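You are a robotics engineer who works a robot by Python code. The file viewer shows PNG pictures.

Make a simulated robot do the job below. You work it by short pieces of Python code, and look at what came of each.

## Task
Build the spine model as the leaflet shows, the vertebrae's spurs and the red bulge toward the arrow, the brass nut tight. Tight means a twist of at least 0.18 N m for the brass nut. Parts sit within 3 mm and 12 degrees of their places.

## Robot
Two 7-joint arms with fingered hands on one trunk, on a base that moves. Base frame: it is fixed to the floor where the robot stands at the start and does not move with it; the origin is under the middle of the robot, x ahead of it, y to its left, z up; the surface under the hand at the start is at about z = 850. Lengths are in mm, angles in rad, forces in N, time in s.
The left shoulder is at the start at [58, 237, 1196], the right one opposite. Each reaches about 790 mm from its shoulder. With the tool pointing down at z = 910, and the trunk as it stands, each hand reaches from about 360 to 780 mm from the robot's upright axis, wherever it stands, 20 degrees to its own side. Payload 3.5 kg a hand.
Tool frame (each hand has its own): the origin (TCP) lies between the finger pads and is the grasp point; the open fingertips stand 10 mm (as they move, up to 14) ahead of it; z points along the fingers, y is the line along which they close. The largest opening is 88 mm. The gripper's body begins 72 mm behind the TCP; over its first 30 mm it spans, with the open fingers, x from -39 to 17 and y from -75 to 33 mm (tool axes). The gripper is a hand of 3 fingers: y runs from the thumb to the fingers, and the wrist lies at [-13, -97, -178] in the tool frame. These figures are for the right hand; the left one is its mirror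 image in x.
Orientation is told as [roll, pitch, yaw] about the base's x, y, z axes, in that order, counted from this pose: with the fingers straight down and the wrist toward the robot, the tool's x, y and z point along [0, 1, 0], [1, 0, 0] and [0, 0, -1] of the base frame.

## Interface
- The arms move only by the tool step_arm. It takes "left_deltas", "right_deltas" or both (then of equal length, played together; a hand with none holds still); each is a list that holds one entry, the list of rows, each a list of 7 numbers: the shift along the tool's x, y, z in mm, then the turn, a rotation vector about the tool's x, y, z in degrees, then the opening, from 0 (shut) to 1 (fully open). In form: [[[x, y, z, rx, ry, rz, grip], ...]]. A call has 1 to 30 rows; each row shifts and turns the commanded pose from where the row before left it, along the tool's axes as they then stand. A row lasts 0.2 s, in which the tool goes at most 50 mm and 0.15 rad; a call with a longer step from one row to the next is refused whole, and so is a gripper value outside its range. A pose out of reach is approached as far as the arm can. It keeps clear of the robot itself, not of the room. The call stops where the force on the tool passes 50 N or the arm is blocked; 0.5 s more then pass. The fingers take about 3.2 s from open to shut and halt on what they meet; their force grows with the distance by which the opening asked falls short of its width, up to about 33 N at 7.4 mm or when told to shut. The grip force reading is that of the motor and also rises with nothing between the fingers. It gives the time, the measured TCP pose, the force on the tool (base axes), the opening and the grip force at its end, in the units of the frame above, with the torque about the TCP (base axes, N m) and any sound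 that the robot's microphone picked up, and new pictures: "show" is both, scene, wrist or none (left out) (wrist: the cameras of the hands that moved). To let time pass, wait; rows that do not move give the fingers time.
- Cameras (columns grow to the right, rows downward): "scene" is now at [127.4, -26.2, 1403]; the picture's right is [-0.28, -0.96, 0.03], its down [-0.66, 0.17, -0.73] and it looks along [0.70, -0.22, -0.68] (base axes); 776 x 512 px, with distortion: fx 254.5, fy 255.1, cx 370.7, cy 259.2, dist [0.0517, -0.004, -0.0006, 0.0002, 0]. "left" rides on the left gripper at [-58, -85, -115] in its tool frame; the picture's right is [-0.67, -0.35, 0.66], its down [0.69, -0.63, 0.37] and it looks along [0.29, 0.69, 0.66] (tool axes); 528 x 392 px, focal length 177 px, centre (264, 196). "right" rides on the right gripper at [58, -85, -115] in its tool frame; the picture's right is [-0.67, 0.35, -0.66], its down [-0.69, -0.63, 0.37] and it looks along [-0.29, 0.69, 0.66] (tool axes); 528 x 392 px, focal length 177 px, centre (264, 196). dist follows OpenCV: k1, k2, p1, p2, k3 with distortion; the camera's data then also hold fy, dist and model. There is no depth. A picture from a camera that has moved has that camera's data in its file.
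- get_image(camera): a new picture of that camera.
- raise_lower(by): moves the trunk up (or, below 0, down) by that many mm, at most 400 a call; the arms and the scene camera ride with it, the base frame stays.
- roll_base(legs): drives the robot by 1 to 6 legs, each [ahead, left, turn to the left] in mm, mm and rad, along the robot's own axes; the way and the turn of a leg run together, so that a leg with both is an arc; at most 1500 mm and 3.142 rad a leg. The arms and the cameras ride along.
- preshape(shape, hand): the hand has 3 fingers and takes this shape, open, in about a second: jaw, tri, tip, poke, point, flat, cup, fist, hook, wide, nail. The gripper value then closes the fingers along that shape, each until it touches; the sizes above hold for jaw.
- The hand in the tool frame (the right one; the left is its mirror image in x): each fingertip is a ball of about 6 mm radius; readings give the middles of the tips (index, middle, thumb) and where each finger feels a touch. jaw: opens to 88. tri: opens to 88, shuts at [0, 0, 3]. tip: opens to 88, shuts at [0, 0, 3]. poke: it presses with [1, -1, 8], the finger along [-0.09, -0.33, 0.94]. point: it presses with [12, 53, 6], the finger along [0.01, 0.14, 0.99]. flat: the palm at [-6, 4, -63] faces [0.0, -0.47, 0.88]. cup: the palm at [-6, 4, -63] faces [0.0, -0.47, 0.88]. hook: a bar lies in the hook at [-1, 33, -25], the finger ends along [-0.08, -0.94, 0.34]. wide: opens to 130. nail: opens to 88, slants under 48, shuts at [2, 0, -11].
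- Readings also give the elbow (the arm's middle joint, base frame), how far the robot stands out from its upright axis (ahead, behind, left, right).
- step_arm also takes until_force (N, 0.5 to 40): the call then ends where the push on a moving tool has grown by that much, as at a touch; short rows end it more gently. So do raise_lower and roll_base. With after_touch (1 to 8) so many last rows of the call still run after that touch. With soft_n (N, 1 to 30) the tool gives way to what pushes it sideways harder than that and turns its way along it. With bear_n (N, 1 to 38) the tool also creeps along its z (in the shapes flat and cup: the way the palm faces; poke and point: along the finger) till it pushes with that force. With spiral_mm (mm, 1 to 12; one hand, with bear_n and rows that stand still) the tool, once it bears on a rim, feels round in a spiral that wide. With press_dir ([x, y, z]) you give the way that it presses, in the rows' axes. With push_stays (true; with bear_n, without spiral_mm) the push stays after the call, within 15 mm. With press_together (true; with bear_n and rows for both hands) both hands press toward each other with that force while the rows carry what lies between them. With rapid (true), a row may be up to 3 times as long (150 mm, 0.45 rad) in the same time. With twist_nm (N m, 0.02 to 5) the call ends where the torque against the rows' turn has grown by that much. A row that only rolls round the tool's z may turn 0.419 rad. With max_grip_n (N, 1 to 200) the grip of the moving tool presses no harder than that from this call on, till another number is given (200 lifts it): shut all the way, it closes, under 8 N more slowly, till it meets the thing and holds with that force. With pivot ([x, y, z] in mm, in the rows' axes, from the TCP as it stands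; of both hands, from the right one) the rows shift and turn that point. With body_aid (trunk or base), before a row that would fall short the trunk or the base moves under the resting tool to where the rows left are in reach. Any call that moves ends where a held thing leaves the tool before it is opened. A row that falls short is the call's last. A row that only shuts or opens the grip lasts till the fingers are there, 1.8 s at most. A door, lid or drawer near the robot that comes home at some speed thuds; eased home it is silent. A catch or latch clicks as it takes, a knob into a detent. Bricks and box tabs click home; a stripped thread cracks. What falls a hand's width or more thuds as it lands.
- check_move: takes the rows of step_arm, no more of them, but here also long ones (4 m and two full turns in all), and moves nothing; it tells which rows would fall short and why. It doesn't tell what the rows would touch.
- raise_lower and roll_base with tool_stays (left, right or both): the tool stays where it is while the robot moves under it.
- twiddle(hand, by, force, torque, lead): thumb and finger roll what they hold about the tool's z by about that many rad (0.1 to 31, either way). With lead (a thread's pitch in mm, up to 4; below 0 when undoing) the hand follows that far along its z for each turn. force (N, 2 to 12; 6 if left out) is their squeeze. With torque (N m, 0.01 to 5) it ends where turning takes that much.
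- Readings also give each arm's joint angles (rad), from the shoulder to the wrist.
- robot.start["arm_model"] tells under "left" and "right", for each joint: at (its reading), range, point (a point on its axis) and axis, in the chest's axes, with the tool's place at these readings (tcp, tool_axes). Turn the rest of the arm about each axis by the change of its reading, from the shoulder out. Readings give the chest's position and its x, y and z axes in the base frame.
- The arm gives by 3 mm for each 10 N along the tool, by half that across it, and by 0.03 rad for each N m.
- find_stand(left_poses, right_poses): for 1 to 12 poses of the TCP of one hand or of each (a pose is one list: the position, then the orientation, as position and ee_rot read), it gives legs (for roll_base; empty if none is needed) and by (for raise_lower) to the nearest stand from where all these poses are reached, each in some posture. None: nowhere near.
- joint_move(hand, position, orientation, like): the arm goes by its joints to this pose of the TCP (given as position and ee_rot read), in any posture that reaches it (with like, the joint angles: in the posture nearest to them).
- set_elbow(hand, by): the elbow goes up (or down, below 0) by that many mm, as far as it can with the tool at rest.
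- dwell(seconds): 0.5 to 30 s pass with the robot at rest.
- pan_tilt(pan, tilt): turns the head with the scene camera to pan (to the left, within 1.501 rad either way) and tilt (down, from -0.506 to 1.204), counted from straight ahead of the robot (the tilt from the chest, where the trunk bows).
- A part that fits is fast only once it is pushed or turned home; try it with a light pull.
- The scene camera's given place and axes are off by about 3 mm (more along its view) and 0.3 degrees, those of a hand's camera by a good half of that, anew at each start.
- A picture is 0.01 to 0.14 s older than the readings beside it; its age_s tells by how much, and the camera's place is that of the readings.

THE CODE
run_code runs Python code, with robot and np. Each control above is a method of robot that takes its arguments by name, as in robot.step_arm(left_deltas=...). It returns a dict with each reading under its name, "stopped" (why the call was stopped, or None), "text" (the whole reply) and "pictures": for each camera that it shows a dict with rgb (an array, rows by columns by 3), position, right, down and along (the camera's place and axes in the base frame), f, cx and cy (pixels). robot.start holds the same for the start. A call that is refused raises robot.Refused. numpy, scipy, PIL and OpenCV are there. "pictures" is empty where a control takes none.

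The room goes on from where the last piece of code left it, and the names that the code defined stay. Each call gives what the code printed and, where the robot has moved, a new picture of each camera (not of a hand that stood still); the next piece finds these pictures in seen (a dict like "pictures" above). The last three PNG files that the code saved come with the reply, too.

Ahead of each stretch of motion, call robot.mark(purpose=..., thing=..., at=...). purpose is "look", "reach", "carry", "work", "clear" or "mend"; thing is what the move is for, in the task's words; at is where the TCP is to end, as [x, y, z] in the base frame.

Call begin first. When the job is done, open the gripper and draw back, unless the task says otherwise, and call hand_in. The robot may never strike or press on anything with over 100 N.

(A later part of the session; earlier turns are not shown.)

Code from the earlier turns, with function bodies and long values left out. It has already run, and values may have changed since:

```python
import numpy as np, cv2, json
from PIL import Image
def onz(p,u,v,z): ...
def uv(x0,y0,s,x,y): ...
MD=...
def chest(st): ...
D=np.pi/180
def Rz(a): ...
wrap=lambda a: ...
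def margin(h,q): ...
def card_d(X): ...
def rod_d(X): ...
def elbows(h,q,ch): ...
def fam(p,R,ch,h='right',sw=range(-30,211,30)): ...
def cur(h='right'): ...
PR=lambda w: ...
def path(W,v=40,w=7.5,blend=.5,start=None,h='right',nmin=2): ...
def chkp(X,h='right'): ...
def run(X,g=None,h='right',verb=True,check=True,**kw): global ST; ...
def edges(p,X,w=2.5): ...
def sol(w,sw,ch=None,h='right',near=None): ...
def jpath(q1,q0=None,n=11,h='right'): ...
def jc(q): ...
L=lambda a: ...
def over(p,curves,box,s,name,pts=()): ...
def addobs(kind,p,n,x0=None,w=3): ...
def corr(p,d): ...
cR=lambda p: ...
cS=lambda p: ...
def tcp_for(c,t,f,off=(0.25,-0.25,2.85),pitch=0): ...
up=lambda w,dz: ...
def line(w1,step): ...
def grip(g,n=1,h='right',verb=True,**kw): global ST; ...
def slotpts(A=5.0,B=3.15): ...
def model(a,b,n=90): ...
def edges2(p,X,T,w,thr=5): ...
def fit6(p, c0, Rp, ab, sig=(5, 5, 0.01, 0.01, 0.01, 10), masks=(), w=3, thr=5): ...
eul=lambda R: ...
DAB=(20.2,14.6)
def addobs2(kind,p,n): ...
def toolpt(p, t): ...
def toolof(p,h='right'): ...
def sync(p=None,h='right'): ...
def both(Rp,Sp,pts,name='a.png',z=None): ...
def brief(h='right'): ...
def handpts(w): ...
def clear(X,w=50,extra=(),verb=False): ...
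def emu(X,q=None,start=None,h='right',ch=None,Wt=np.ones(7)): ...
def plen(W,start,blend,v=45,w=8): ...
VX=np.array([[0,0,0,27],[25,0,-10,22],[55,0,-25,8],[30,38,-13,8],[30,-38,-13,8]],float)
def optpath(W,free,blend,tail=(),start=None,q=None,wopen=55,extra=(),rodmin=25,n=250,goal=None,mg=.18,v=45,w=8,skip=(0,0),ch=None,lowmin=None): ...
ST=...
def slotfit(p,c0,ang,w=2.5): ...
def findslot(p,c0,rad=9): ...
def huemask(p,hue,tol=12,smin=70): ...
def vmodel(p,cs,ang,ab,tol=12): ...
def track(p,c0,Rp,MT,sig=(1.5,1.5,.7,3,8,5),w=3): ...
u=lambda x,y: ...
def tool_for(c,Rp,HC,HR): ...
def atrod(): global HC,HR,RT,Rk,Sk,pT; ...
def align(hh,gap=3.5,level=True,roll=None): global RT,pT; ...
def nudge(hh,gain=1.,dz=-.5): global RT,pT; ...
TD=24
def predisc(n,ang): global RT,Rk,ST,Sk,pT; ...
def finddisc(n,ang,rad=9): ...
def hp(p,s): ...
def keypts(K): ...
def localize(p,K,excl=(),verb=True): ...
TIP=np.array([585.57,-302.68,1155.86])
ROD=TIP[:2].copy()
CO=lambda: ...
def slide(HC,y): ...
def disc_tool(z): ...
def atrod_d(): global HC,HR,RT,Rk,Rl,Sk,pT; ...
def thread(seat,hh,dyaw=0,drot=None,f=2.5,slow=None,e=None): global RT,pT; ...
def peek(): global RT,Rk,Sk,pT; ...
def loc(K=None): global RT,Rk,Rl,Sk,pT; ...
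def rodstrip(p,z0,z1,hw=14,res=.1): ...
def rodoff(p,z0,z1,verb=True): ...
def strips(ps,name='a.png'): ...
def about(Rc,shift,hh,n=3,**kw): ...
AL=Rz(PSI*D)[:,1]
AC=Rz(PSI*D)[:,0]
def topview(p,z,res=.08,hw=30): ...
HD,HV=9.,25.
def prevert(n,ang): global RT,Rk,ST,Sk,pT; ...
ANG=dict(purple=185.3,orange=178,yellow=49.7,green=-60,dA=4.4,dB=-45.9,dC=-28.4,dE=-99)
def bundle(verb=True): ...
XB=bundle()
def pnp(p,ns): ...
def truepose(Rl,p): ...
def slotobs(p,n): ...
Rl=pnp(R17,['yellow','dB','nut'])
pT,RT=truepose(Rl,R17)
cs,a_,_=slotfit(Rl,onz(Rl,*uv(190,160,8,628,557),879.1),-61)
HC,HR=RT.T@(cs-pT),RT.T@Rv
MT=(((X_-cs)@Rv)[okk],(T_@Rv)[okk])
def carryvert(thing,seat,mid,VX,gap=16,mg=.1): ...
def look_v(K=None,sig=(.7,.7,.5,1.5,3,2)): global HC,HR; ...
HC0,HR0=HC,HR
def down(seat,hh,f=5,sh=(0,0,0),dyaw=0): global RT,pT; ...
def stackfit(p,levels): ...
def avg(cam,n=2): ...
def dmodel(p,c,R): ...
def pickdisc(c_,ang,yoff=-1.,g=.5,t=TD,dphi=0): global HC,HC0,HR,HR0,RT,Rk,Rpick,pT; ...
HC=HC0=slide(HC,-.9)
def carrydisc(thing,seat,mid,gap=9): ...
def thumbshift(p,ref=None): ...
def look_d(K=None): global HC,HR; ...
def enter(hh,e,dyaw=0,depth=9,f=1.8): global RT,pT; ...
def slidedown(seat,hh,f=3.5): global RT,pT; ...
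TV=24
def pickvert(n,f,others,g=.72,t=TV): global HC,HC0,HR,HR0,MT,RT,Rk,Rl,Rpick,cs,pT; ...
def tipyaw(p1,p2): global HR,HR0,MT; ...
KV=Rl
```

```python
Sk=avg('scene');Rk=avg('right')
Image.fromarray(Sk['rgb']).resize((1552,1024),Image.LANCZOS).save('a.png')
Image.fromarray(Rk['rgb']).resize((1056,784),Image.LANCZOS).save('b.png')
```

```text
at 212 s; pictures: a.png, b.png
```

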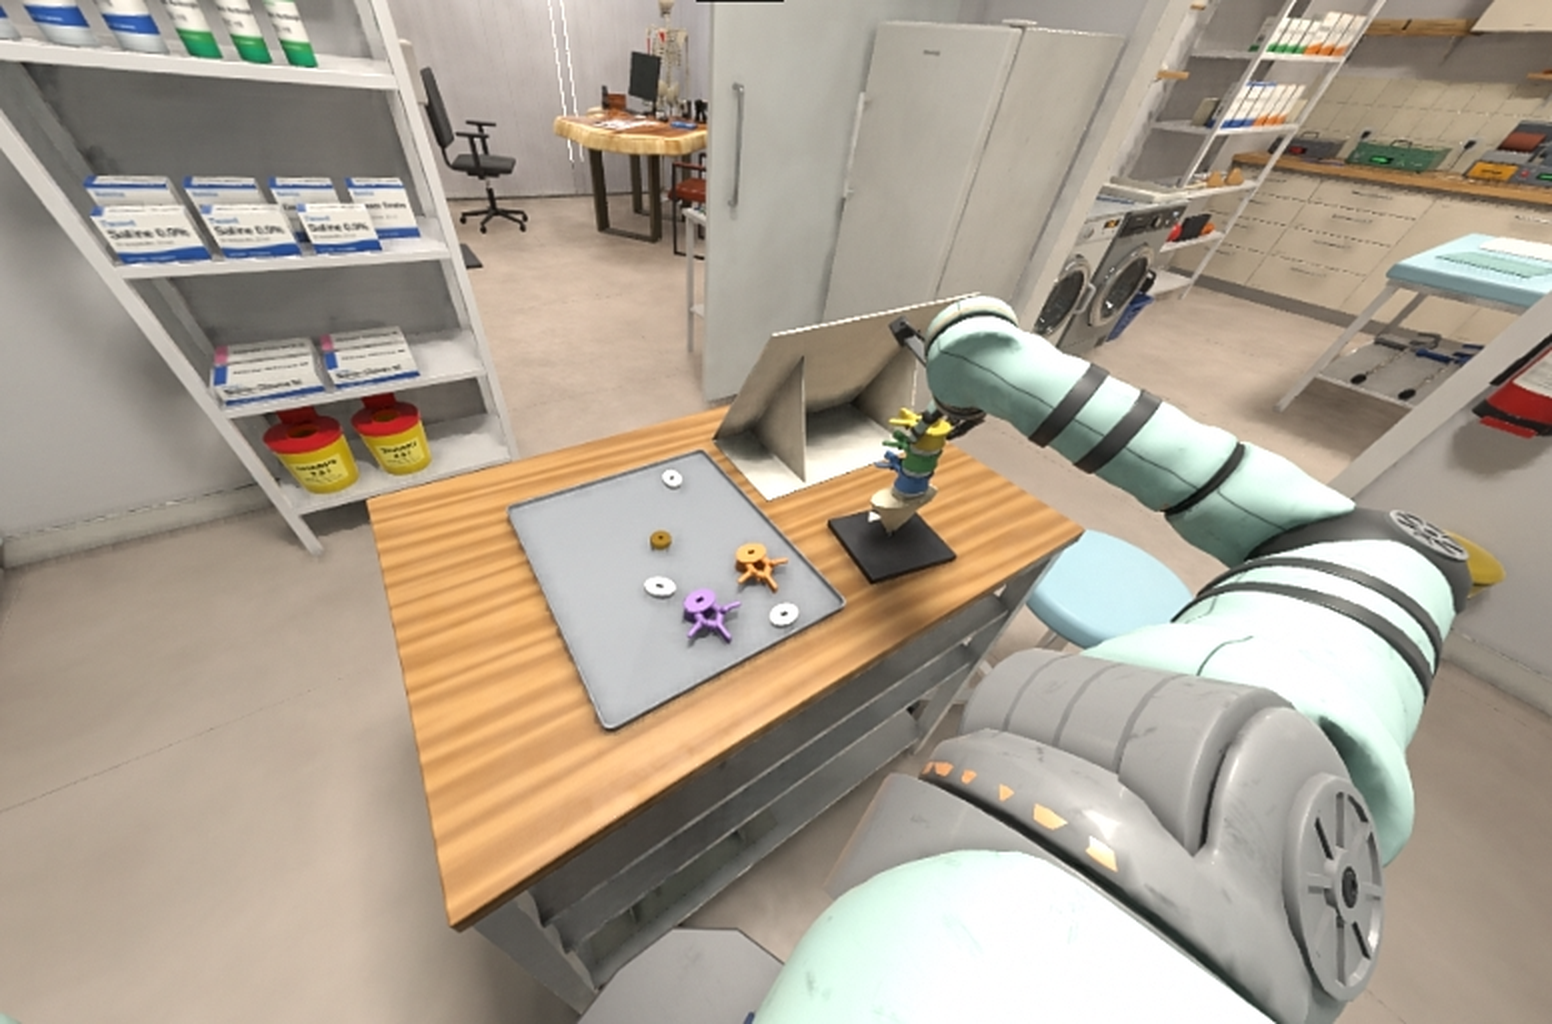

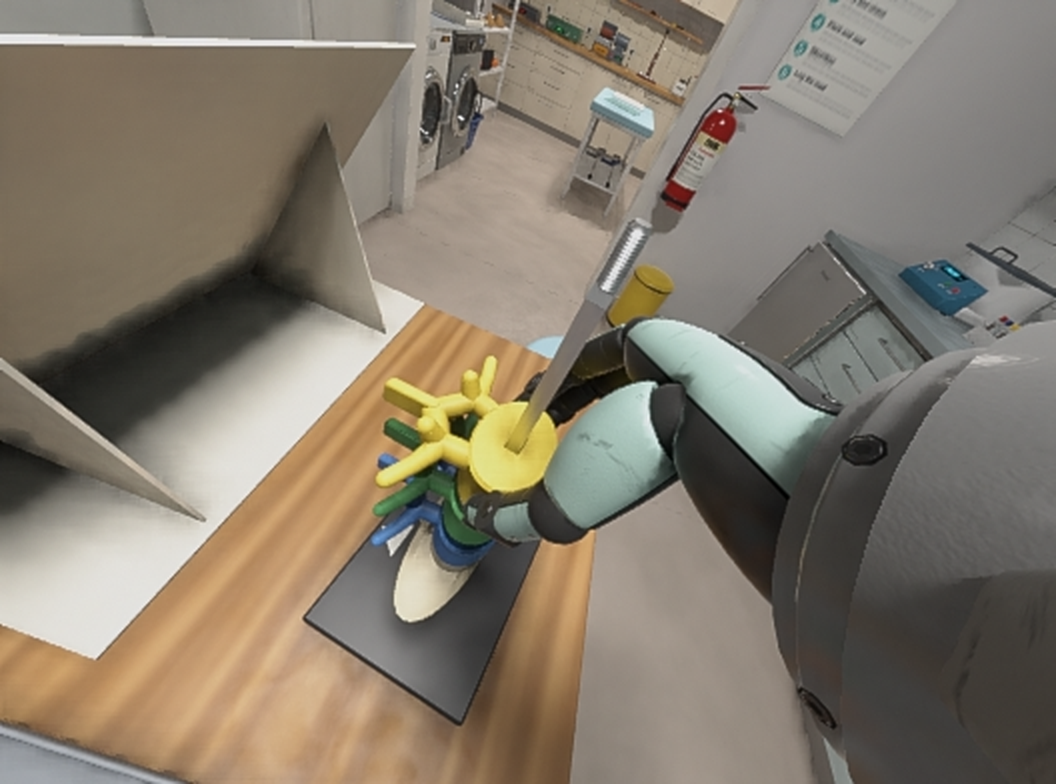

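```python
sync(Rk);c0=cur();n='dE';ang=-99
print(DAB)
wd=tcp_for([*XB[n][:2],860.5],TD,ang,(.3,-1,3.5),1.2);print(wd)
fam(*PR(wd),chest(ST))
W,X,Q=optpath([c0+[-74,24,35,-4,3,8],[560,-170,1080,22,0,-92],[830,-75,990,24,1,-97],up(wd,27)],{0:[8,8,8,1,1,3],1:[30,30,30,3,3,8],2:[20,20,20,2,2,5]},.5,tail=[wd],skip=(2,0),lowmin=935,n=200,rodmin=15,wopen=67)
print(Q);clear(X,67);print(chkp(np.vstack([X,wd])))
```

```text
(20.2, 14.6)
[873.52 -83.18 863.55  24.     1.2  -99.  ]
  -30  1.00  0.22  0.86  0.82 -0.62 -1.48  2.14 m 0.62  |  1.00  0.22  0.86  0.82  1.67  1.48 -1.86 m 0.62  | 
    0  0.89  0.38  0.40  0.81 -0.12 -1.67  2.36 m 0.65  |  0.89  0.38  0.40  0.81  2.01  1.67 -1.80 m 0.78  | 
   60  0.93  0.76 -0.58  0.82  0.83 -1.77  2.80 m 0.20  |  0.93  0.76 -0.58  0.82  2.87  1.77 -1.44 m-0.01  | 
   90  1.08  0.89 -1.12  0.82  1.19 -1.64  2.93 m 0.07  |  1.12  0.91 -1.21  0.83 -2.85  1.61 -1.16 m 0.01  | 
  120  1.30  0.93 -1.68  0.83  1.51 -1.44  2.98 m 0.02  |  1.34  0.92 -1.79  0.83 -2.36  1.39 -0.95 m 0.50  | 
  150  1.53  0.83 -2.35  0.82  1.91 -1.14  2.94 m 0.07  |  1.49  0.85 -2.24  0.82 -1.96  1.20 -0.84 m 0.33  | 
  180  1.62  0.69 -2.77  0.81  2.26 -0.95  2.82 m-0.20  |  1.62  0.69 -2.77  0.81 -1.38  0.95 -0.82 m-0.20  | 
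  210  1.63  0.45  2.91  0.81  3.01 -0.74  2.48 m-0.35  |  1.63  0.45  2.91  0.81 -0.51  0.74 -1.05 m-0.35  | 
cost 13.6 rows 15 minmargin 0.18 err 0.004
[[ 500. -258. 1071.   18.   -2.  -93.]
 [ 546. -244.  976.   24.   -1.  -78.]
 [ 861. -102.  938.   24.   -3.  -90.]
 [ 874.  -83.  891.   24.    1.  -99.]]
[[-0.72  1.27  0.95  2.06  1.49 -2.11  2.75]
 [-0.79  1.22  1.03  2.16  1.57 -2.18  2.77]
 [-0.84  1.13  1.08  2.31  1.59 -2.21  2.72]
 [-0.74  1.01  0.93  2.33  1.36 -2.04  2.51]
 [-0.64  1.03  0.77  2.28  1.22 -1.95  2.48]
 [-0.52  1.11  0.61  2.22  1.17 -1.94  2.56]
 [-0.36  1.19  0.42  2.13  1.15 -1.96  2.66]
 [-0.15  1.24  0.22  2.03  1.16 -2.    2.74]
 [ 0.09  1.22  0.03  1.92  1.15 -2.06  2.79]
 [ 0.3   1.15 -0.11  1.78  1.11 -2.11  2.8 ]
 [ 0.48  1.06 -0.22  1.62  1.04 -2.12  2.79]
 [ 0.64  0.97 -0.31  1.42  0.96 -2.08  2.76]
 [ 0.8   0.87 -0.4   1.17  0.87 -2.    2.75]
 [ 0.87  0.8  -0.43  1.01  0.83 -1.95  2.78]
 [ 0.89  0.77 -0.44  0.93  0.81 -1.92  2.81]
 [ 0.89  0.74 -0.48  0.86  0.77 -1.82  2.79]]
card 55 rod [17, 27, 41, 45, 17, 12, 22, 50, 88, 128, 168, 209, 249, 279, 289] low [1042, 1045, 1043, 1005, 980, 966, 956, 949, 944, 938, 932, 924, 911, 889, 876]
every row is in reach
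at 212 s; pictures: scene
```

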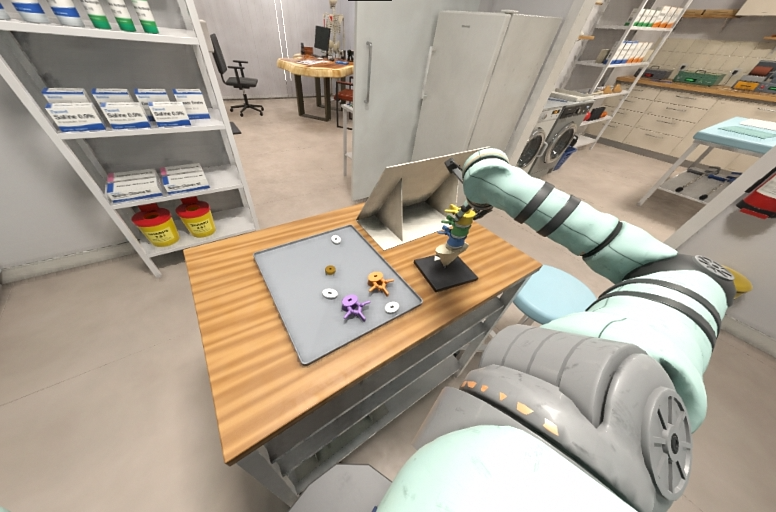

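```python
STOP=1062.
print(AC,AL,ROD,VX)
def stack_d(X):
    X=np.atleast_2d(X);d=[]
    for a_,b_,r,zt in[(0,0,21,STOP-14),(36,38,6,STOP),(36,-38,6,STOP),(56,0,7,STOP),(28,18,9,STOP),(28,-18,9,STOP),(0,28,24,950),(0,-28,24,950)]:
        c=TIP+a_*AC+b_*AL;d.append(np.linalg.norm(X-np.c_[np.tile(c[:2],(len(X),1)),np.clip(X[:,2],880,zt)],axis=1)-r)
    return np.min(d,0)
rod_d0=rod_d
def rod_d(X):return np.minimum(rod_d0(X),stack_d(X)+4)
W,X,Q=optpath([c0+[-74,24,35,-4,3,8],[570,-185,1050,22,0,-85],[840,-90,960,24,0,-92],up(wd,27)],{0:[6,6,6,1,1,3],1:[20,20,20,2,2,6],2:[15,15,15,2,2,4]},.5,tail=[wd],skip=(3,0),lowmin=945,n=250,rodmin=32,wopen=67,mg=.14)
print(Q);clear(X,67);print(chkp(np.vstack([X,wd])))
```

```text
[ 0.98 -0.22  0.  ] [0.22 0.98 0.  ] [ 585.57 -302.68] [[  0.   0.  -0.  27.]
 [ 25.   0.  10.  22.]
 [ 55.   0.  25.   8.]
 [ 30.  38.  13.   8.]
 [ 30. -38.  13.   8.]]
cost 15.7 rows 16 minmargin 0.12 err 0.004
[[ 499. -261. 1095.   17.    6.  -81.]
 [ 567. -156.  972.   22.    0.  -69.]
 [ 844. -110.  963.   25.    6.  -91.]
 [ 874.  -83.  891.   24.    1.  -99.]]
[[-0.71  1.26  0.96  2.05  1.5  -2.09  2.7 ]
 [-0.75  1.2   1.07  2.11  1.58 -2.12  2.61]
 [-0.8   1.13  1.19  2.2   1.71 -2.16  2.5 ]
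 [-0.78  1.07  1.15  2.31  1.69 -2.13  2.44]
 [-0.72  1.05  1.    2.38  1.55 -2.07  2.44]
 [-0.64  1.08  0.81  2.39  1.4  -2.02  2.49]
 [-0.52  1.16  0.62  2.34  1.31 -1.99  2.59]
 [-0.36  1.26  0.42  2.25  1.29 -1.98  2.7 ]
 [-0.14  1.33  0.2   2.13  1.3  -1.99  2.79]
 [ 0.11  1.31 -0.01  1.98  1.31 -2.03  2.84]
 [ 0.33  1.23 -0.14  1.82  1.29 -2.08  2.85]
 [ 0.52  1.14 -0.24  1.63  1.22 -2.1   2.83]
 [ 0.68  1.03 -0.33  1.41  1.12 -2.07  2.81]
 [ 0.81  0.92 -0.42  1.17  1.   -2.    2.81]
 [ 0.87  0.84 -0.48  1.03  0.91 -1.94  2.83]
 [ 0.91  0.8  -0.52  0.93  0.87 -1.9   2.84]
 [ 0.91  0.77 -0.55  0.86  0.83 -1.81  2.82]]
card 54 rod [10, 11, 21, 32, 32, 33, 43, 46, 54, 69, 95, 127, 162, 196, 222, 233] low [1042, 1048, 1058, 1047, 1019, 993, 975, 963, 956, 953, 950, 944, 934, 911, 888, 876]
every row is in reach
at 212 s; pictures: scene
```

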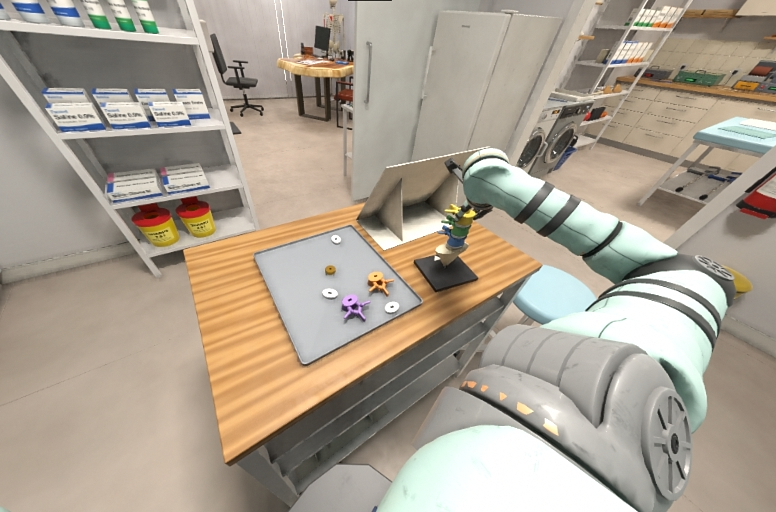

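```python
W=np.array([[502,-268,1092,19,3,-88],[567,-165,990,22,0,-76],[844,-105,963,24,4,-91],up(wd,27)])
X=path(W,v=45,w=8,blend=.5);Q,E=emu(np.vstack([X,wd]));print(margin('right',Q).min(),E.max());clear(X,67);c=chkp(np.vstack([X,wd]));print(c)
if c.startswith('every'):
    robot.mark(purpose='clear',thing='yellow vertebra',at=L(c0[:3]))
    grip(.76,verb=False);brief();print(ST['right_fingertips'])
    robot.mark(purpose='reach',thing='plain disc',at=L(wd[:3]))
    X=path(W,v=45,w=8,blend=.5)
    run(X,g=np.interp(np.arange(len(X)),[5,12],[.76,1]),verb=False);brief()
    if not ST['stopped']:predisc(n,ang)
```

```text
0.020000000000000018 0.010694161590885607
card 56 rod [11, 13, 25, 33, 30, 35, 46, 51, 65, 91, 124, 161, 196, 222, 233] low [1043, 1050, 1058, 1036, 1010, 991, 977, 968, 962, 957, 950, 938, 914, 889, 876]
every row is in reach
None | t 213.8 [ 584.4  -301.4  1052.3    24.35   -0.23  -98.26] F [0.0, 0.6, 0.5] [-0.06, -0.19, 0.5] T [0.03, 0.01, -0.01] w 66.1 gf 0.0 touch None q [-0.688, 1.286, 0.908, 2.018, 1.454, -2.066, 2.742] {}
[[5.3, 38.8, 3.0], [-9.2, 38.8, 3.5], [0.3, -40.3, 1.6]]
None | t 217.4 [873.6  -84.3  890.4   23.61   1.43 -99.18] F [1.0, 0.0, -0.2] None T [0.0, -0.01, 0.03] w 82.2 gf 0.0 touch None q [0.93, 0.831, -0.592, 0.934, 0.942, -1.89, 2.859] {}
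scene (array([ 876.57,  -82.93,  862.59, -104.1 ,   20.2 ,   14.6 ]), np.float64(0.10605803279819226))
at 220 s; pictures: scene, right, a.png, b.png
```

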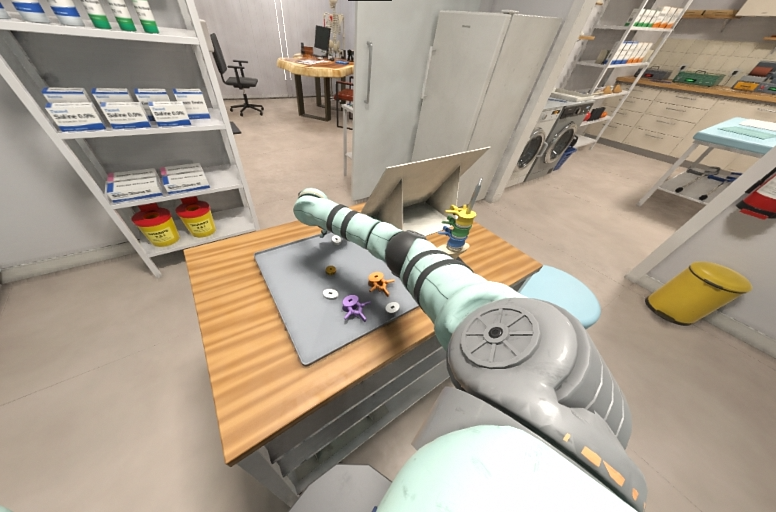

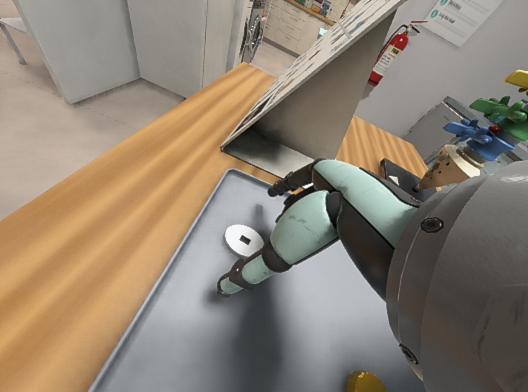

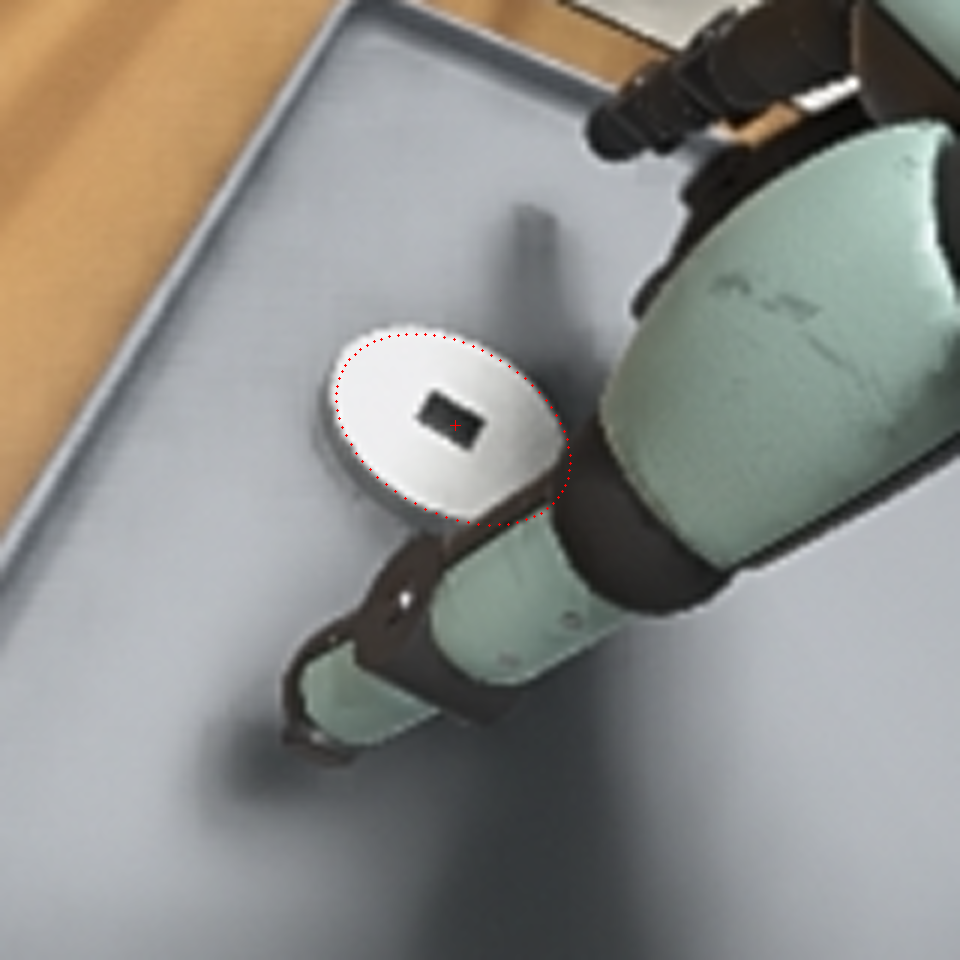

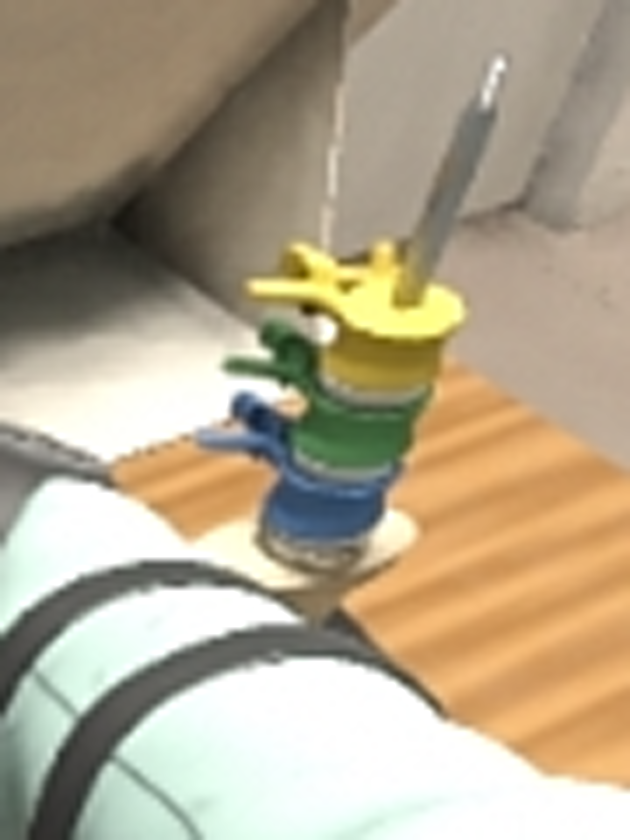

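```python
c_,ang=finddisc(n,ang)
w=tcp_for([*c_[:2],860.5],TD,ang,(0.3,-1,3.5),1.2);c=chkp([w,up(w,-4)]);print(c)
if abs(ang+99)<6 and np.linalg.norm(c_-XB[n])<3 and c.startswith('every'):
    pickdisc(c_,ang)
```

```text
[876.36 -82.96 862.59] -101.01777226186272 [876.57 -83.05 862.6 ] [  0.    -0.   -99.65] (0.14, 86)
every row is in reach
stopped in row 13 (right hand): the force on the tool changed by as much as was asked; the commanded pose now lies on the row's line, as far along as the tool got | t 226.1 [875.8  -83.7  864.7   23.95   0.97 -99.64] F [0.6, -0.3, 1.0] None T [-0.06, -0.01, 0.02] w 43.8 gf 0.1 touch [[-3.8, 29.8, 8.4], None, None] q [0.93, 0.789, -0.623, 0.85, 0.881, -1.798, 2.847] {}
disc in tool [-1.11 -1.64  3.81] [[0.1, 27.5, 3.4], [-6.7, -2.7, -40.0], [0.2, -29.0, 2.7]]
None | t 228.2 [876.1  -84.1  864.7   24.01   0.97 -99.75] F [-0.4, -0.4, 2.2] [-0.03, 0.04, 2.51] T [-0.06, 0.02, -0.01] w 26.8 gf 7.5 touch [[-1.1, 17.3, 5.2], None, [0.2, -14.7, 1.8]] q [0.932, 0.787, -0.625, 0.843, 0.88, -1.792, 2.843] {}
[[0.7, 20.4, 3.7], [-7.5, -2.3, -48.6], [0.0, -18.4, 2.7]]
[875.8  -85.33 862.05] -104.17217393977256 [875.98 -85.42 862.05] [   0.     -0.   -102.73] (0.14, 67) HC [-0.05  0.48  2.16]
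at 228 s; pictures: scene, right, a.png
```

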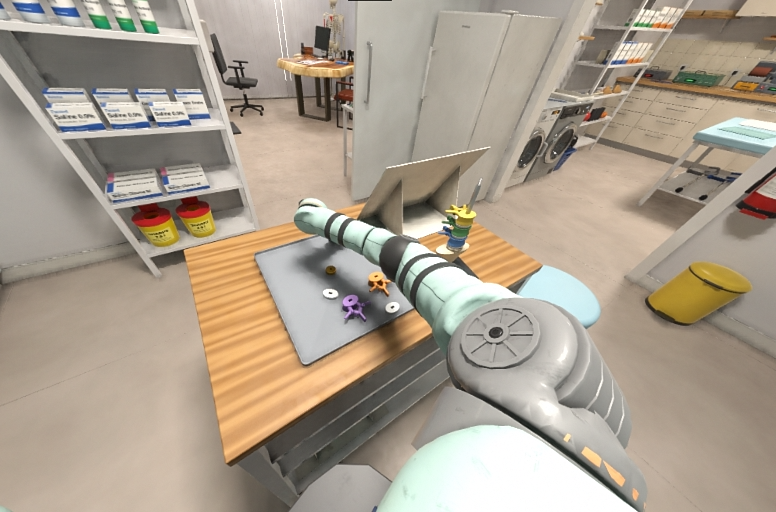

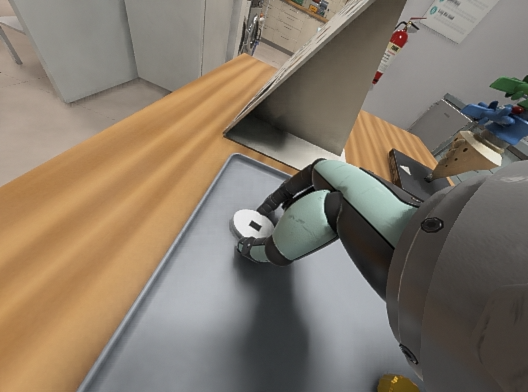

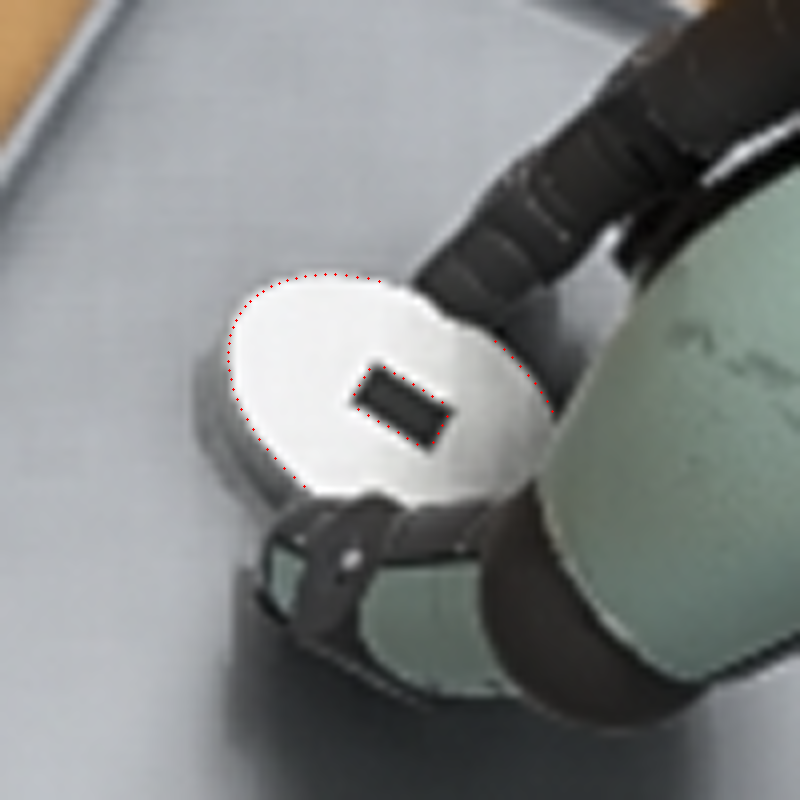

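```python
HC=HC0=slide(HC,-.3);seat=1061.
if carrydisc('plain disc',seat,[690,-150,1130,24,0,-50]):look_d()
```

```text
cost 25.9 rows 22 minmargin 0.13 err 0.005
[[ 875.  -85.  954.   24.    1. -100.]
 [ 790.  -58. 1259.   23.   -1.  -27.]
 [ 594. -294. 1217.   24.    1.   -9.]
 [ 586. -304. 1175.   24.    1.   -9.]]
[[ 0.03  1.26  1.25  1.34  2.31 -2.54  1.05]
 [ 0.05  1.17  1.25  1.38  2.25 -2.54  1.02]
 [ 0.08  1.09  1.26  1.42  2.2  -2.55  0.99]
 [ 0.13  0.96  1.28  1.45  2.1  -2.57  0.9 ]]
card 63 rod [242, 242, 242, 242, 240, 237, 234, 233, 234, 239, 248, 246, 238, 226, 210, 190, 169, 147, 114, 83, 55, 32, 17, 11] low [851, 855, 863, 878, 905, 939, 973, 1006, 1039, 1072, 1104, 1135, 1164, 1190, 1210, 1222, 1226, 1222, 1216, 1210, 1202, 1190, 1172, 1161]
None | t 233.5 [ 584.6  -302.   1177.2    24.01    1.15   -9.74] F [0.3, 0.3, 0.8] None T [-0.03, 0.0, -0.02] w 25.4 gf 2.7 touch [[-0.3, 15.9, 4.3], None, [-0.6, -14.6, 3.0]] q [-0.077, 1.295, 1.257, 1.34, 2.309, -2.416, 0.998] {}
loc [ 0.78  0.84  0.83  0.08 -0.12 -0.02] sd [0.2  0.18 0.14] shift at TCP [ 0.21 -0.77 -0.84] n 53280
thumb [-1.32  0.98] 0.9 slot yaw -11.1 tray-based [  0.01   0.02 -12.71]
top [-0.49  2.19 18.42] bottom across/along [-0.5   2.38  9.42] [ 1.18  0.   -9.24] (0.17, 63) HC [-0.25 -0.22  1.38] [[0.5, 20.1, 4.4], [-6.8, -2.6, -46.9], [-1.4, -20.0, 1.9]]
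at 233 s; pictures: scene, right, a.png
```

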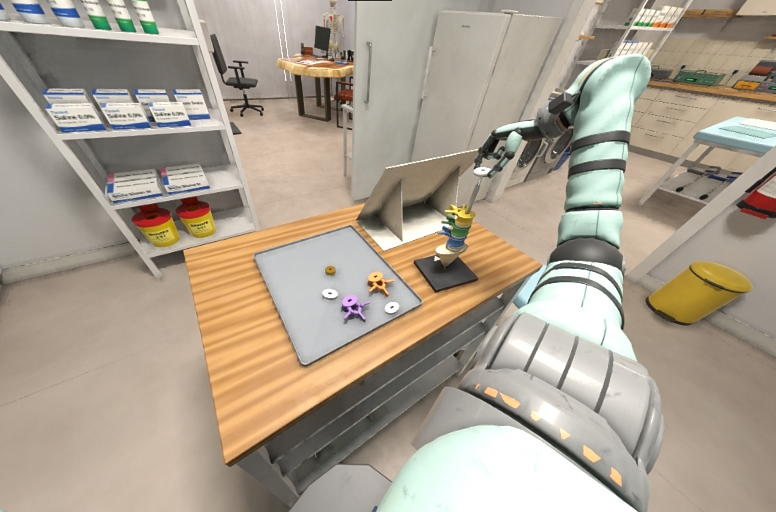

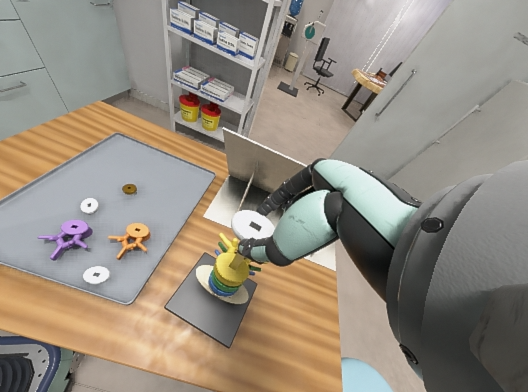

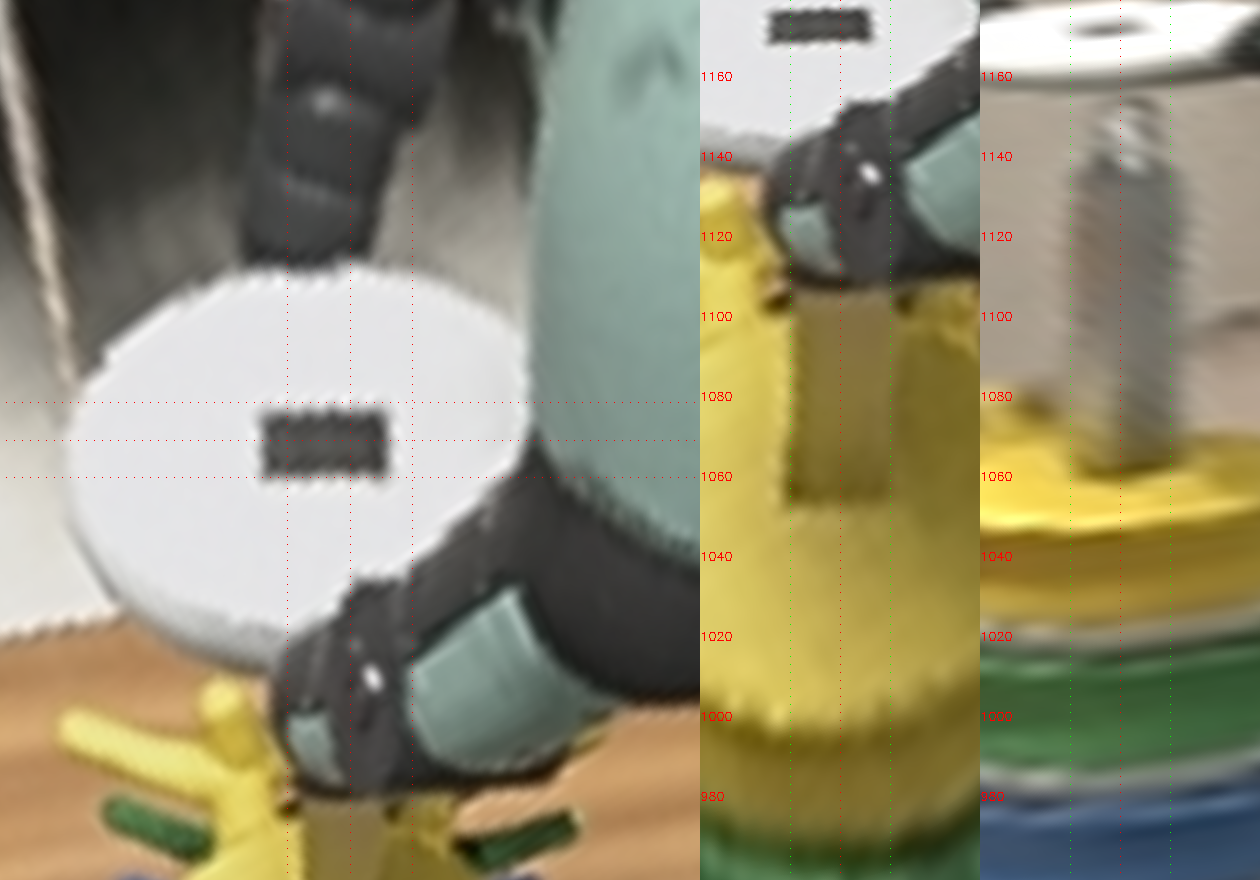

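```python
if enter(HD,-.35*AC+2.2*AL,dyaw=-1.5):slidedown(seat,HD);peek()
else:look_d()
```

```text
None | t 236.4 [ 584.6  -303.9  1156.5    24.01    1.38  -11.12] F [0.0, -1.3, -0.7] None T [0.01, -0.01, 0.0] w 28.4 gf 3.2 touch [[0.4, 15.3, 3.6], None, [0.3, -15.2, 2.6]] q [-0.068, 1.239, 1.251, 1.374, 2.251, -2.395, 0.981] {}
stopped in row 25 (right hand): the force on the tool changed by as much as was asked; the commanded pose now lies on the row's line, as far along as the tool got | t 241.9 [ 585.7  -302.1  1072.2    24.01    1.38  -11.12] F [0.6, -0.9, 1.1] None T [-0.01, 0.02, -0.02] w 27.2 gf 4.9 touch [[0.8, 15.5, 3.6], None, [0.2, -13.8, 2.7]] q [0.014, 1.005, 1.239, 1.47, 2.075, -2.384, 0.857] {}
rows 27 bottom [  -0.05    1.13 1061.84] seat 1061.0
at 242 s; pictures: scene, right, a.png
```

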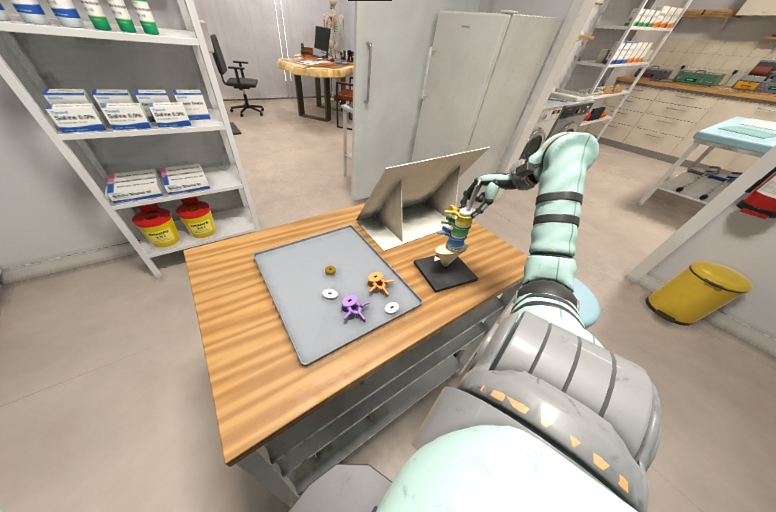

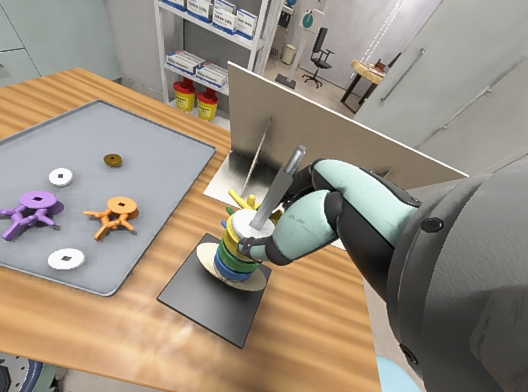

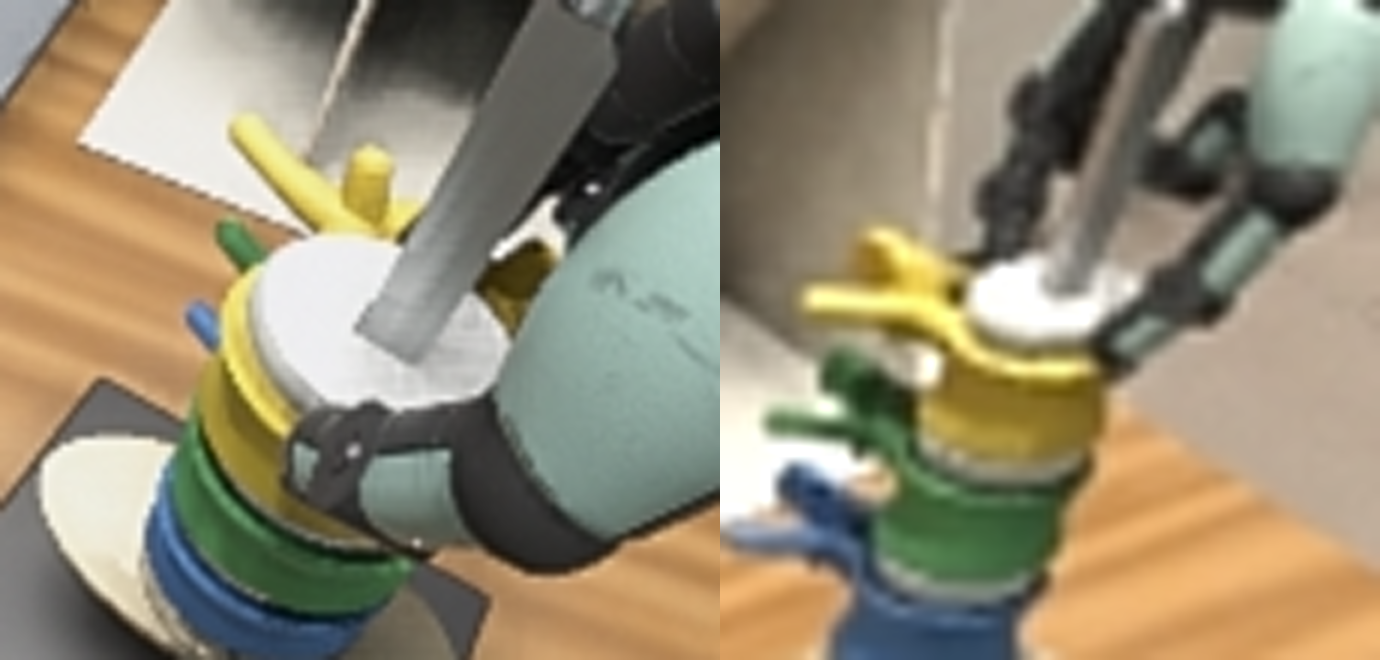

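```python
c0=cur();n='orange';STOP=1071.
for f_ in(82,92):
    w=tcp_for([*XB[n][:2],867],TV,f_,(-1.5,-2.5,3));print(w);fam(*PR(w),chest(ST))
print(MD['right']['rng'].T)
f_=90;w=tcp_for([*XB[n][:2],867],TV,f_,(-1.5,-2.5,3))
W,X,Q=optpath([c0+[-4,-16,35,0,0,0],[574,-334,1220,24,1,0],[650,-105,1120,24,0,75],up(w,42)],{1:[10,8,10,1,1,6],2:[20,20,30,2,2,8]},[.5,.35,.5],tail=[w],skip=(3,0),lowmin=945,n=250,rodmin=22,wopen=50,mg=.14)
print(Q);clear(X,50);print(chkp(np.vstack([X,w])))
```

```text
[656.63 -86.93 870.35  24.     0.    82.  ]
   30  0.51  0.84  0.24  0.95  2.47 -2.70 -0.15 m 0.16  |  0.51  0.84  0.24  0.95 -2.96  2.70  0.69 m-0.10  | 
   60  0.51  1.05 -0.18  0.95  2.56 -2.25 -0.48 m 0.31  |  0.51  1.08 -0.24  0.95 -2.11  2.20  1.07 m 0.67  | 
   90  0.65  1.25 -0.75  0.95  2.81 -1.91 -0.77 m 0.05  |  0.69  1.28 -0.87  0.96 -1.46  1.86  1.14 m 0.92  | 
  120  1.05  1.36 -1.60  0.97 -3.08 -1.67 -1.09 m-0.21  |  1.03  1.36 -1.57  0.97 -0.96  1.68  1.05 m 0.93  | 
  150  1.40  1.27 -2.32  0.96 -2.65 -1.61 -1.35 m 0.22  |  1.34  1.30 -2.18  0.96 -0.56  1.61  0.88 m 0.38  | 
  180  1.54  1.11 -2.81  0.95 -2.21 -1.67 -1.52 m-0.25  |  1.54  1.11 -2.81  0.95 -0.07  1.67  0.61 m-0.25  | 
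  210  1.56  0.85  2.92  0.95 -1.54 -1.91 -1.62 m-0.35  |  1.56  0.85  2.92  0.95  0.37  1.91  0.29 m-0.35  | 
[656.19 -86.93 870.35  24.     0.    92.  ]
   30  0.59  0.84  0.19  0.87  2.72 -3.03 -0.00 m-0.17  |  0.59  0.84  0.19  0.87  2.94  3.03  0.22 m-0.17  | 
   60  0.60  1.03 -0.26  0.87  2.62 -2.41 -0.53 m 0.24  |  0.60  1.05 -0.32  0.87 -2.27  2.37  0.81 m 0.50  | 
   90  0.74  1.21 -0.82  0.88  2.84 -2.07 -0.82 m 0.02  |  0.79  1.24 -0.95  0.88 -1.59  2.02  0.93 m 0.85  | 
  120  1.09  1.29 -1.63  0.89 -3.07 -1.82 -1.13 m-0.21  |  1.07  1.29 -1.57  0.89 -1.11  1.83  0.87 m 0.85  | 
  150  1.38  1.22 -2.29  0.88 -2.68 -1.74 -1.37 m 0.18  |  1.33  1.24 -2.16  0.88 -0.70  1.75  0.74 m 0.41  | 
  180  1.52  1.06 -2.79  0.87 -2.24 -1.78 -1.55 m-0.23  |  1.52  1.06 -2.79  0.87 -0.21  1.78  0.49 m-0.23  | 
  210  1.54  0.81  2.91  0.87 -1.57 -2.00 -1.65 m-0.34  |  1.54  0.81  2.91  0.87  0.25  2.00  0.17 m-0.34  | 
[[-1.15 -0.4  -2.57  0.03 -2.86 -2.86 -3.  ]
 [ 2.97  2.57  2.57  2.51  2.86  2.86  3.  ]]
cost 84.1 rows 17 minmargin 0.02 err 0.004
[[ 581. -319. 1107.   24.    1.  -11.]
 [ 580. -274. 1187.   21.    4.   10.]
 [ 573.   15.  999.   29.   -4.   46.]
 [ 656.  -87.  912.   24.    0.   90.]]
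[[ 0.    1.05  1.24  1.43  2.11 -2.39  0.87]
 [-0.03  1.15  1.24  1.36  2.21 -2.42  0.88]
 [-0.08  1.27  1.2   1.31  2.4  -2.46  0.88]
 [-0.12  1.34  1.16  1.31  2.56 -2.49  0.87]
 [-0.12  1.28  1.11  1.46  2.62 -2.45  0.87]
 [-0.09  1.19  1.06  1.6   2.64 -2.41  0.87]
 [-0.06  1.1   0.99  1.73  2.62 -2.38  0.86]
 [-0.02  1.01  0.92  1.83  2.6  -2.35  0.85]
 [ 0.03  0.92  0.83  1.9   2.57 -2.34  0.81]
 [ 0.08  0.83  0.73  1.91  2.55 -2.36  0.75]
 [ 0.14  0.78  0.63  1.86  2.56 -2.41  0.66]
 [ 0.19  0.78  0.54  1.75  2.6  -2.48  0.56]
 [ 0.26  0.82  0.45  1.6   2.66 -2.57  0.44]
 [ 0.33  0.87  0.35  1.42  2.74 -2.68  0.33]
 [ 0.43  0.92  0.24  1.23  2.81 -2.8   0.21]
 [ 0.5   0.95  0.13  1.09  2.83 -2.84  0.08]
 [ 0.54  0.97  0.07  1.02  2.82 -2.84 -0.  ]
 [ 0.55  0.86  0.15  0.93  2.63 -2.84 -0.12]]
card 18 rod [-8, 2, 10, 13, 29, 45, 45, 47, 44, 47, 60, 59, 53, 51, 54, 64, 73] low [1062, 1081, 1111, 1140, 1139, 1118, 1095, 1070, 1044, 1015, 988, 965, 947, 931, 915, 904, 899]
every row is in reach
at 242 s; pictures: scene
```

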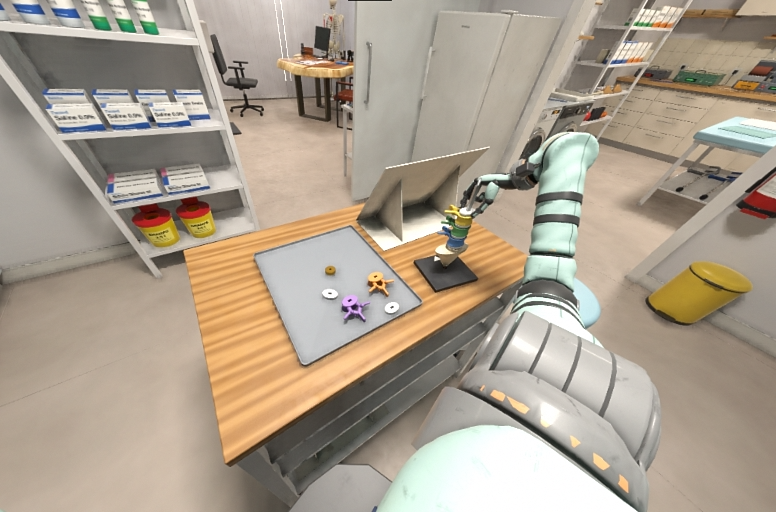

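```python
print(handpts(50))
def armclear(X,Q):
    ch=chest(ST);EL=elbows('right',Q,ch)@ch[1].T+ch[0];sg=np.linspace(0,1,12)[:,None];o=[]
    for i,x in enumerate(X):
        p,R=PR(x);wr=p+R@[-13,-97,-178];Y=EL[i]+sg*(wr-EL[i]);o.append([rod_d(Y).min(),card_d(Y).min()])
    o=np.round(o).astype(int);print('forearm axis to rod',o[:,0].tolist(),'to card',o[:,1].tolist(),'elbow end',EL[len(X)-1],'wrist',wr)
f_=87;w=tcp_for([*XB[n][:2],867],TV,f_,(-1.5,-2.5,3))
W,X,Q=optpath([c0+[-4,-16,35,0,0,0],[576,-310,1215,24,1,3],[595,-70,1060,26,-1,52],w+[-3,2,40,0,0,-4]],{1:[8,8,8,1,1,4],2:[15,15,20,1,1,5]},[.5,.35,.5],tail=[w],skip=(3,0),lowmin=950,n=150,rodmin=30,wopen=50,mg=.1)
print(Q);clear(X,50);armclear(np.vstack([X,w]),Q);print(chkp(np.vstack([X,w])))
```

```text
[[   0.     31.      3.      7.  ]
 [   1.     34.33   -5.33    7.67]
 [   2.     37.67  -13.67    8.33]
 [   3.     41.    -22.      9.  ]
 [   3.     41.    -22.      9.  ]
 [   4.     41.33  -31.33    9.33]
 [   5.     41.67  -40.67    9.67]
 [   6.     42.    -50.     10.  ]
 [   6.     42.    -50.     10.  ]
 [   6.     34.67  -60.     11.  ]
 [   6.     27.33  -70.     12.  ]
 [   6.     20.    -80.     13.  ]
 [  -9.     31.      3.      7.  ]
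 [  -9.33   34.33   -5.33    7.67]
 [  -9.67   37.67  -13.67    8.33]
 [ -10.     41.    -22.      9.  ]
 [ -10.     41.    -22.      9.  ]
 [ -10.67   41.33  -31.33    9.33]
 [ -11.33   41.67  -40.67    9.67]
 [ -12.     42.    -50.     10.  ]
 [ -12.     42.    -50.     10.  ]
 [ -12.     34.67  -60.     11.  ]
 [ -12.     27.33  -70.     12.  ]
 [ -12.     20.    -80.     13.  ]
 [  -8.     -3.    -42.      8.  ]
 [  -8.67    8.    -38.      8.33]
 [  -9.33   19.    -34.      8.67]
 [ -10.     30.    -30.      9.  ]
 [   0.    -31.      3.      8.  ]
 [   0.    -32.     -4.67    8.33]
 [   0.    -33.    -12.33    8.67]
 [   0.    -34.    -20.      9.  ]
 [   0.    -34.    -20.      9.  ]
 [   1.    -33.33  -28.33   10.  ]
 [   2.    -32.67  -36.67   11.  ]
 [   3.    -32.    -45.     12.  ]
 [   3.    -32.    -45.     12.  ]
 [   4.    -29.67  -55.     13.33]
 [   5.    -27.33  -65.     14.67]
 [   6.    -25.    -75.     16.  ]
 [  -5.     10.    -85.     22.  ]
 [  -7.33   -8.33  -95.     28.  ]
 [  -9.67  -26.67 -105.     34.  ]
 [ -12.    -45.   -115.     40.  ]
 [ -12.    -45.   -115.     40.  ]
 [ -12.33  -62.33 -136.     46.67]
 [ -12.67  -79.67 -157.     53.33]
 [ -13.    -97.   -178.     60.  ]
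 [  58.    -85.   -115.     25.  ]
 [  45.33  -86.67 -123.33   21.67]
 [  32.67  -88.33 -131.67   18.33]
 [  20.    -90.   -140.     15.  ]]
cost 71.1 rows 17 minmargin 0.02 err 0.003
[[ 581. -319. 1107.   24.    1.  -11.]
 [ 574. -294. 1246.   24.   -2.    8.]
 [ 606.   23. 1078.   30.    0.   46.]
 [ 653.  -85.  910.   24.    0.   83.]]
[[ 0.    1.05  1.24  1.43  2.11 -2.39  0.87]
 [-0.02  1.14  1.25  1.36  2.19 -2.42  0.88]
 [-0.07  1.28  1.26  1.27  2.36 -2.45  0.88]
 [-0.11  1.41  1.26  1.16  2.53 -2.5   0.86]
 [-0.14  1.44  1.22  1.21  2.69 -2.5   0.88]
 [-0.12  1.39  1.15  1.36  2.74 -2.44  0.89]
 [-0.08  1.33  1.06  1.5   2.74 -2.38  0.89]
 [-0.03  1.27  0.97  1.62  2.72 -2.31  0.88]
 [ 0.03  1.21  0.86  1.72  2.69 -2.26  0.87]
 [ 0.1   1.15  0.74  1.78  2.66 -2.23  0.84]
 [ 0.18  1.08  0.6   1.8   2.63 -2.23  0.77]
 [ 0.25  1.01  0.48  1.75  2.62 -2.28  0.67]
 [ 0.3   0.97  0.39  1.65  2.63 -2.38  0.54]
 [ 0.34  0.95  0.33  1.49  2.67 -2.5   0.38]
 [ 0.4   0.94  0.27  1.31  2.71 -2.64  0.22]
 [ 0.45  0.93  0.23  1.17  2.72 -2.74  0.12]
 [ 0.48  0.92  0.21  1.09  2.72 -2.79  0.06]
 [ 0.53  0.84  0.22  0.95  2.6  -2.84 -0.08]]
card 31 rod [-8, 2, 14, 14, 36, 62, 84, 85, 86, 82, 81, 87, 92, 70, 58, 58, 59] low [1062, 1081, 1116, 1160, 1195, 1193, 1174, 1153, 1131, 1105, 1074, 1038, 1003, 967, 932, 909, 897]
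forearm axis to rod [152, 167, 188, 209, 209, 191, 169, 150, 137, 131, 134, 142, 137, 116, 101, 97, 96, 106] to card [349, 361, 380, 401, 399, 378, 354, 328, 301, 270, 233, 196, 160, 126, 101, 92, 91, 102] elbow end [ 452.23 -118.3  1027.52] wrist [ 735.49 -188.2  1027.67]
every row is in reach
at 242 s; pictures: scene
```

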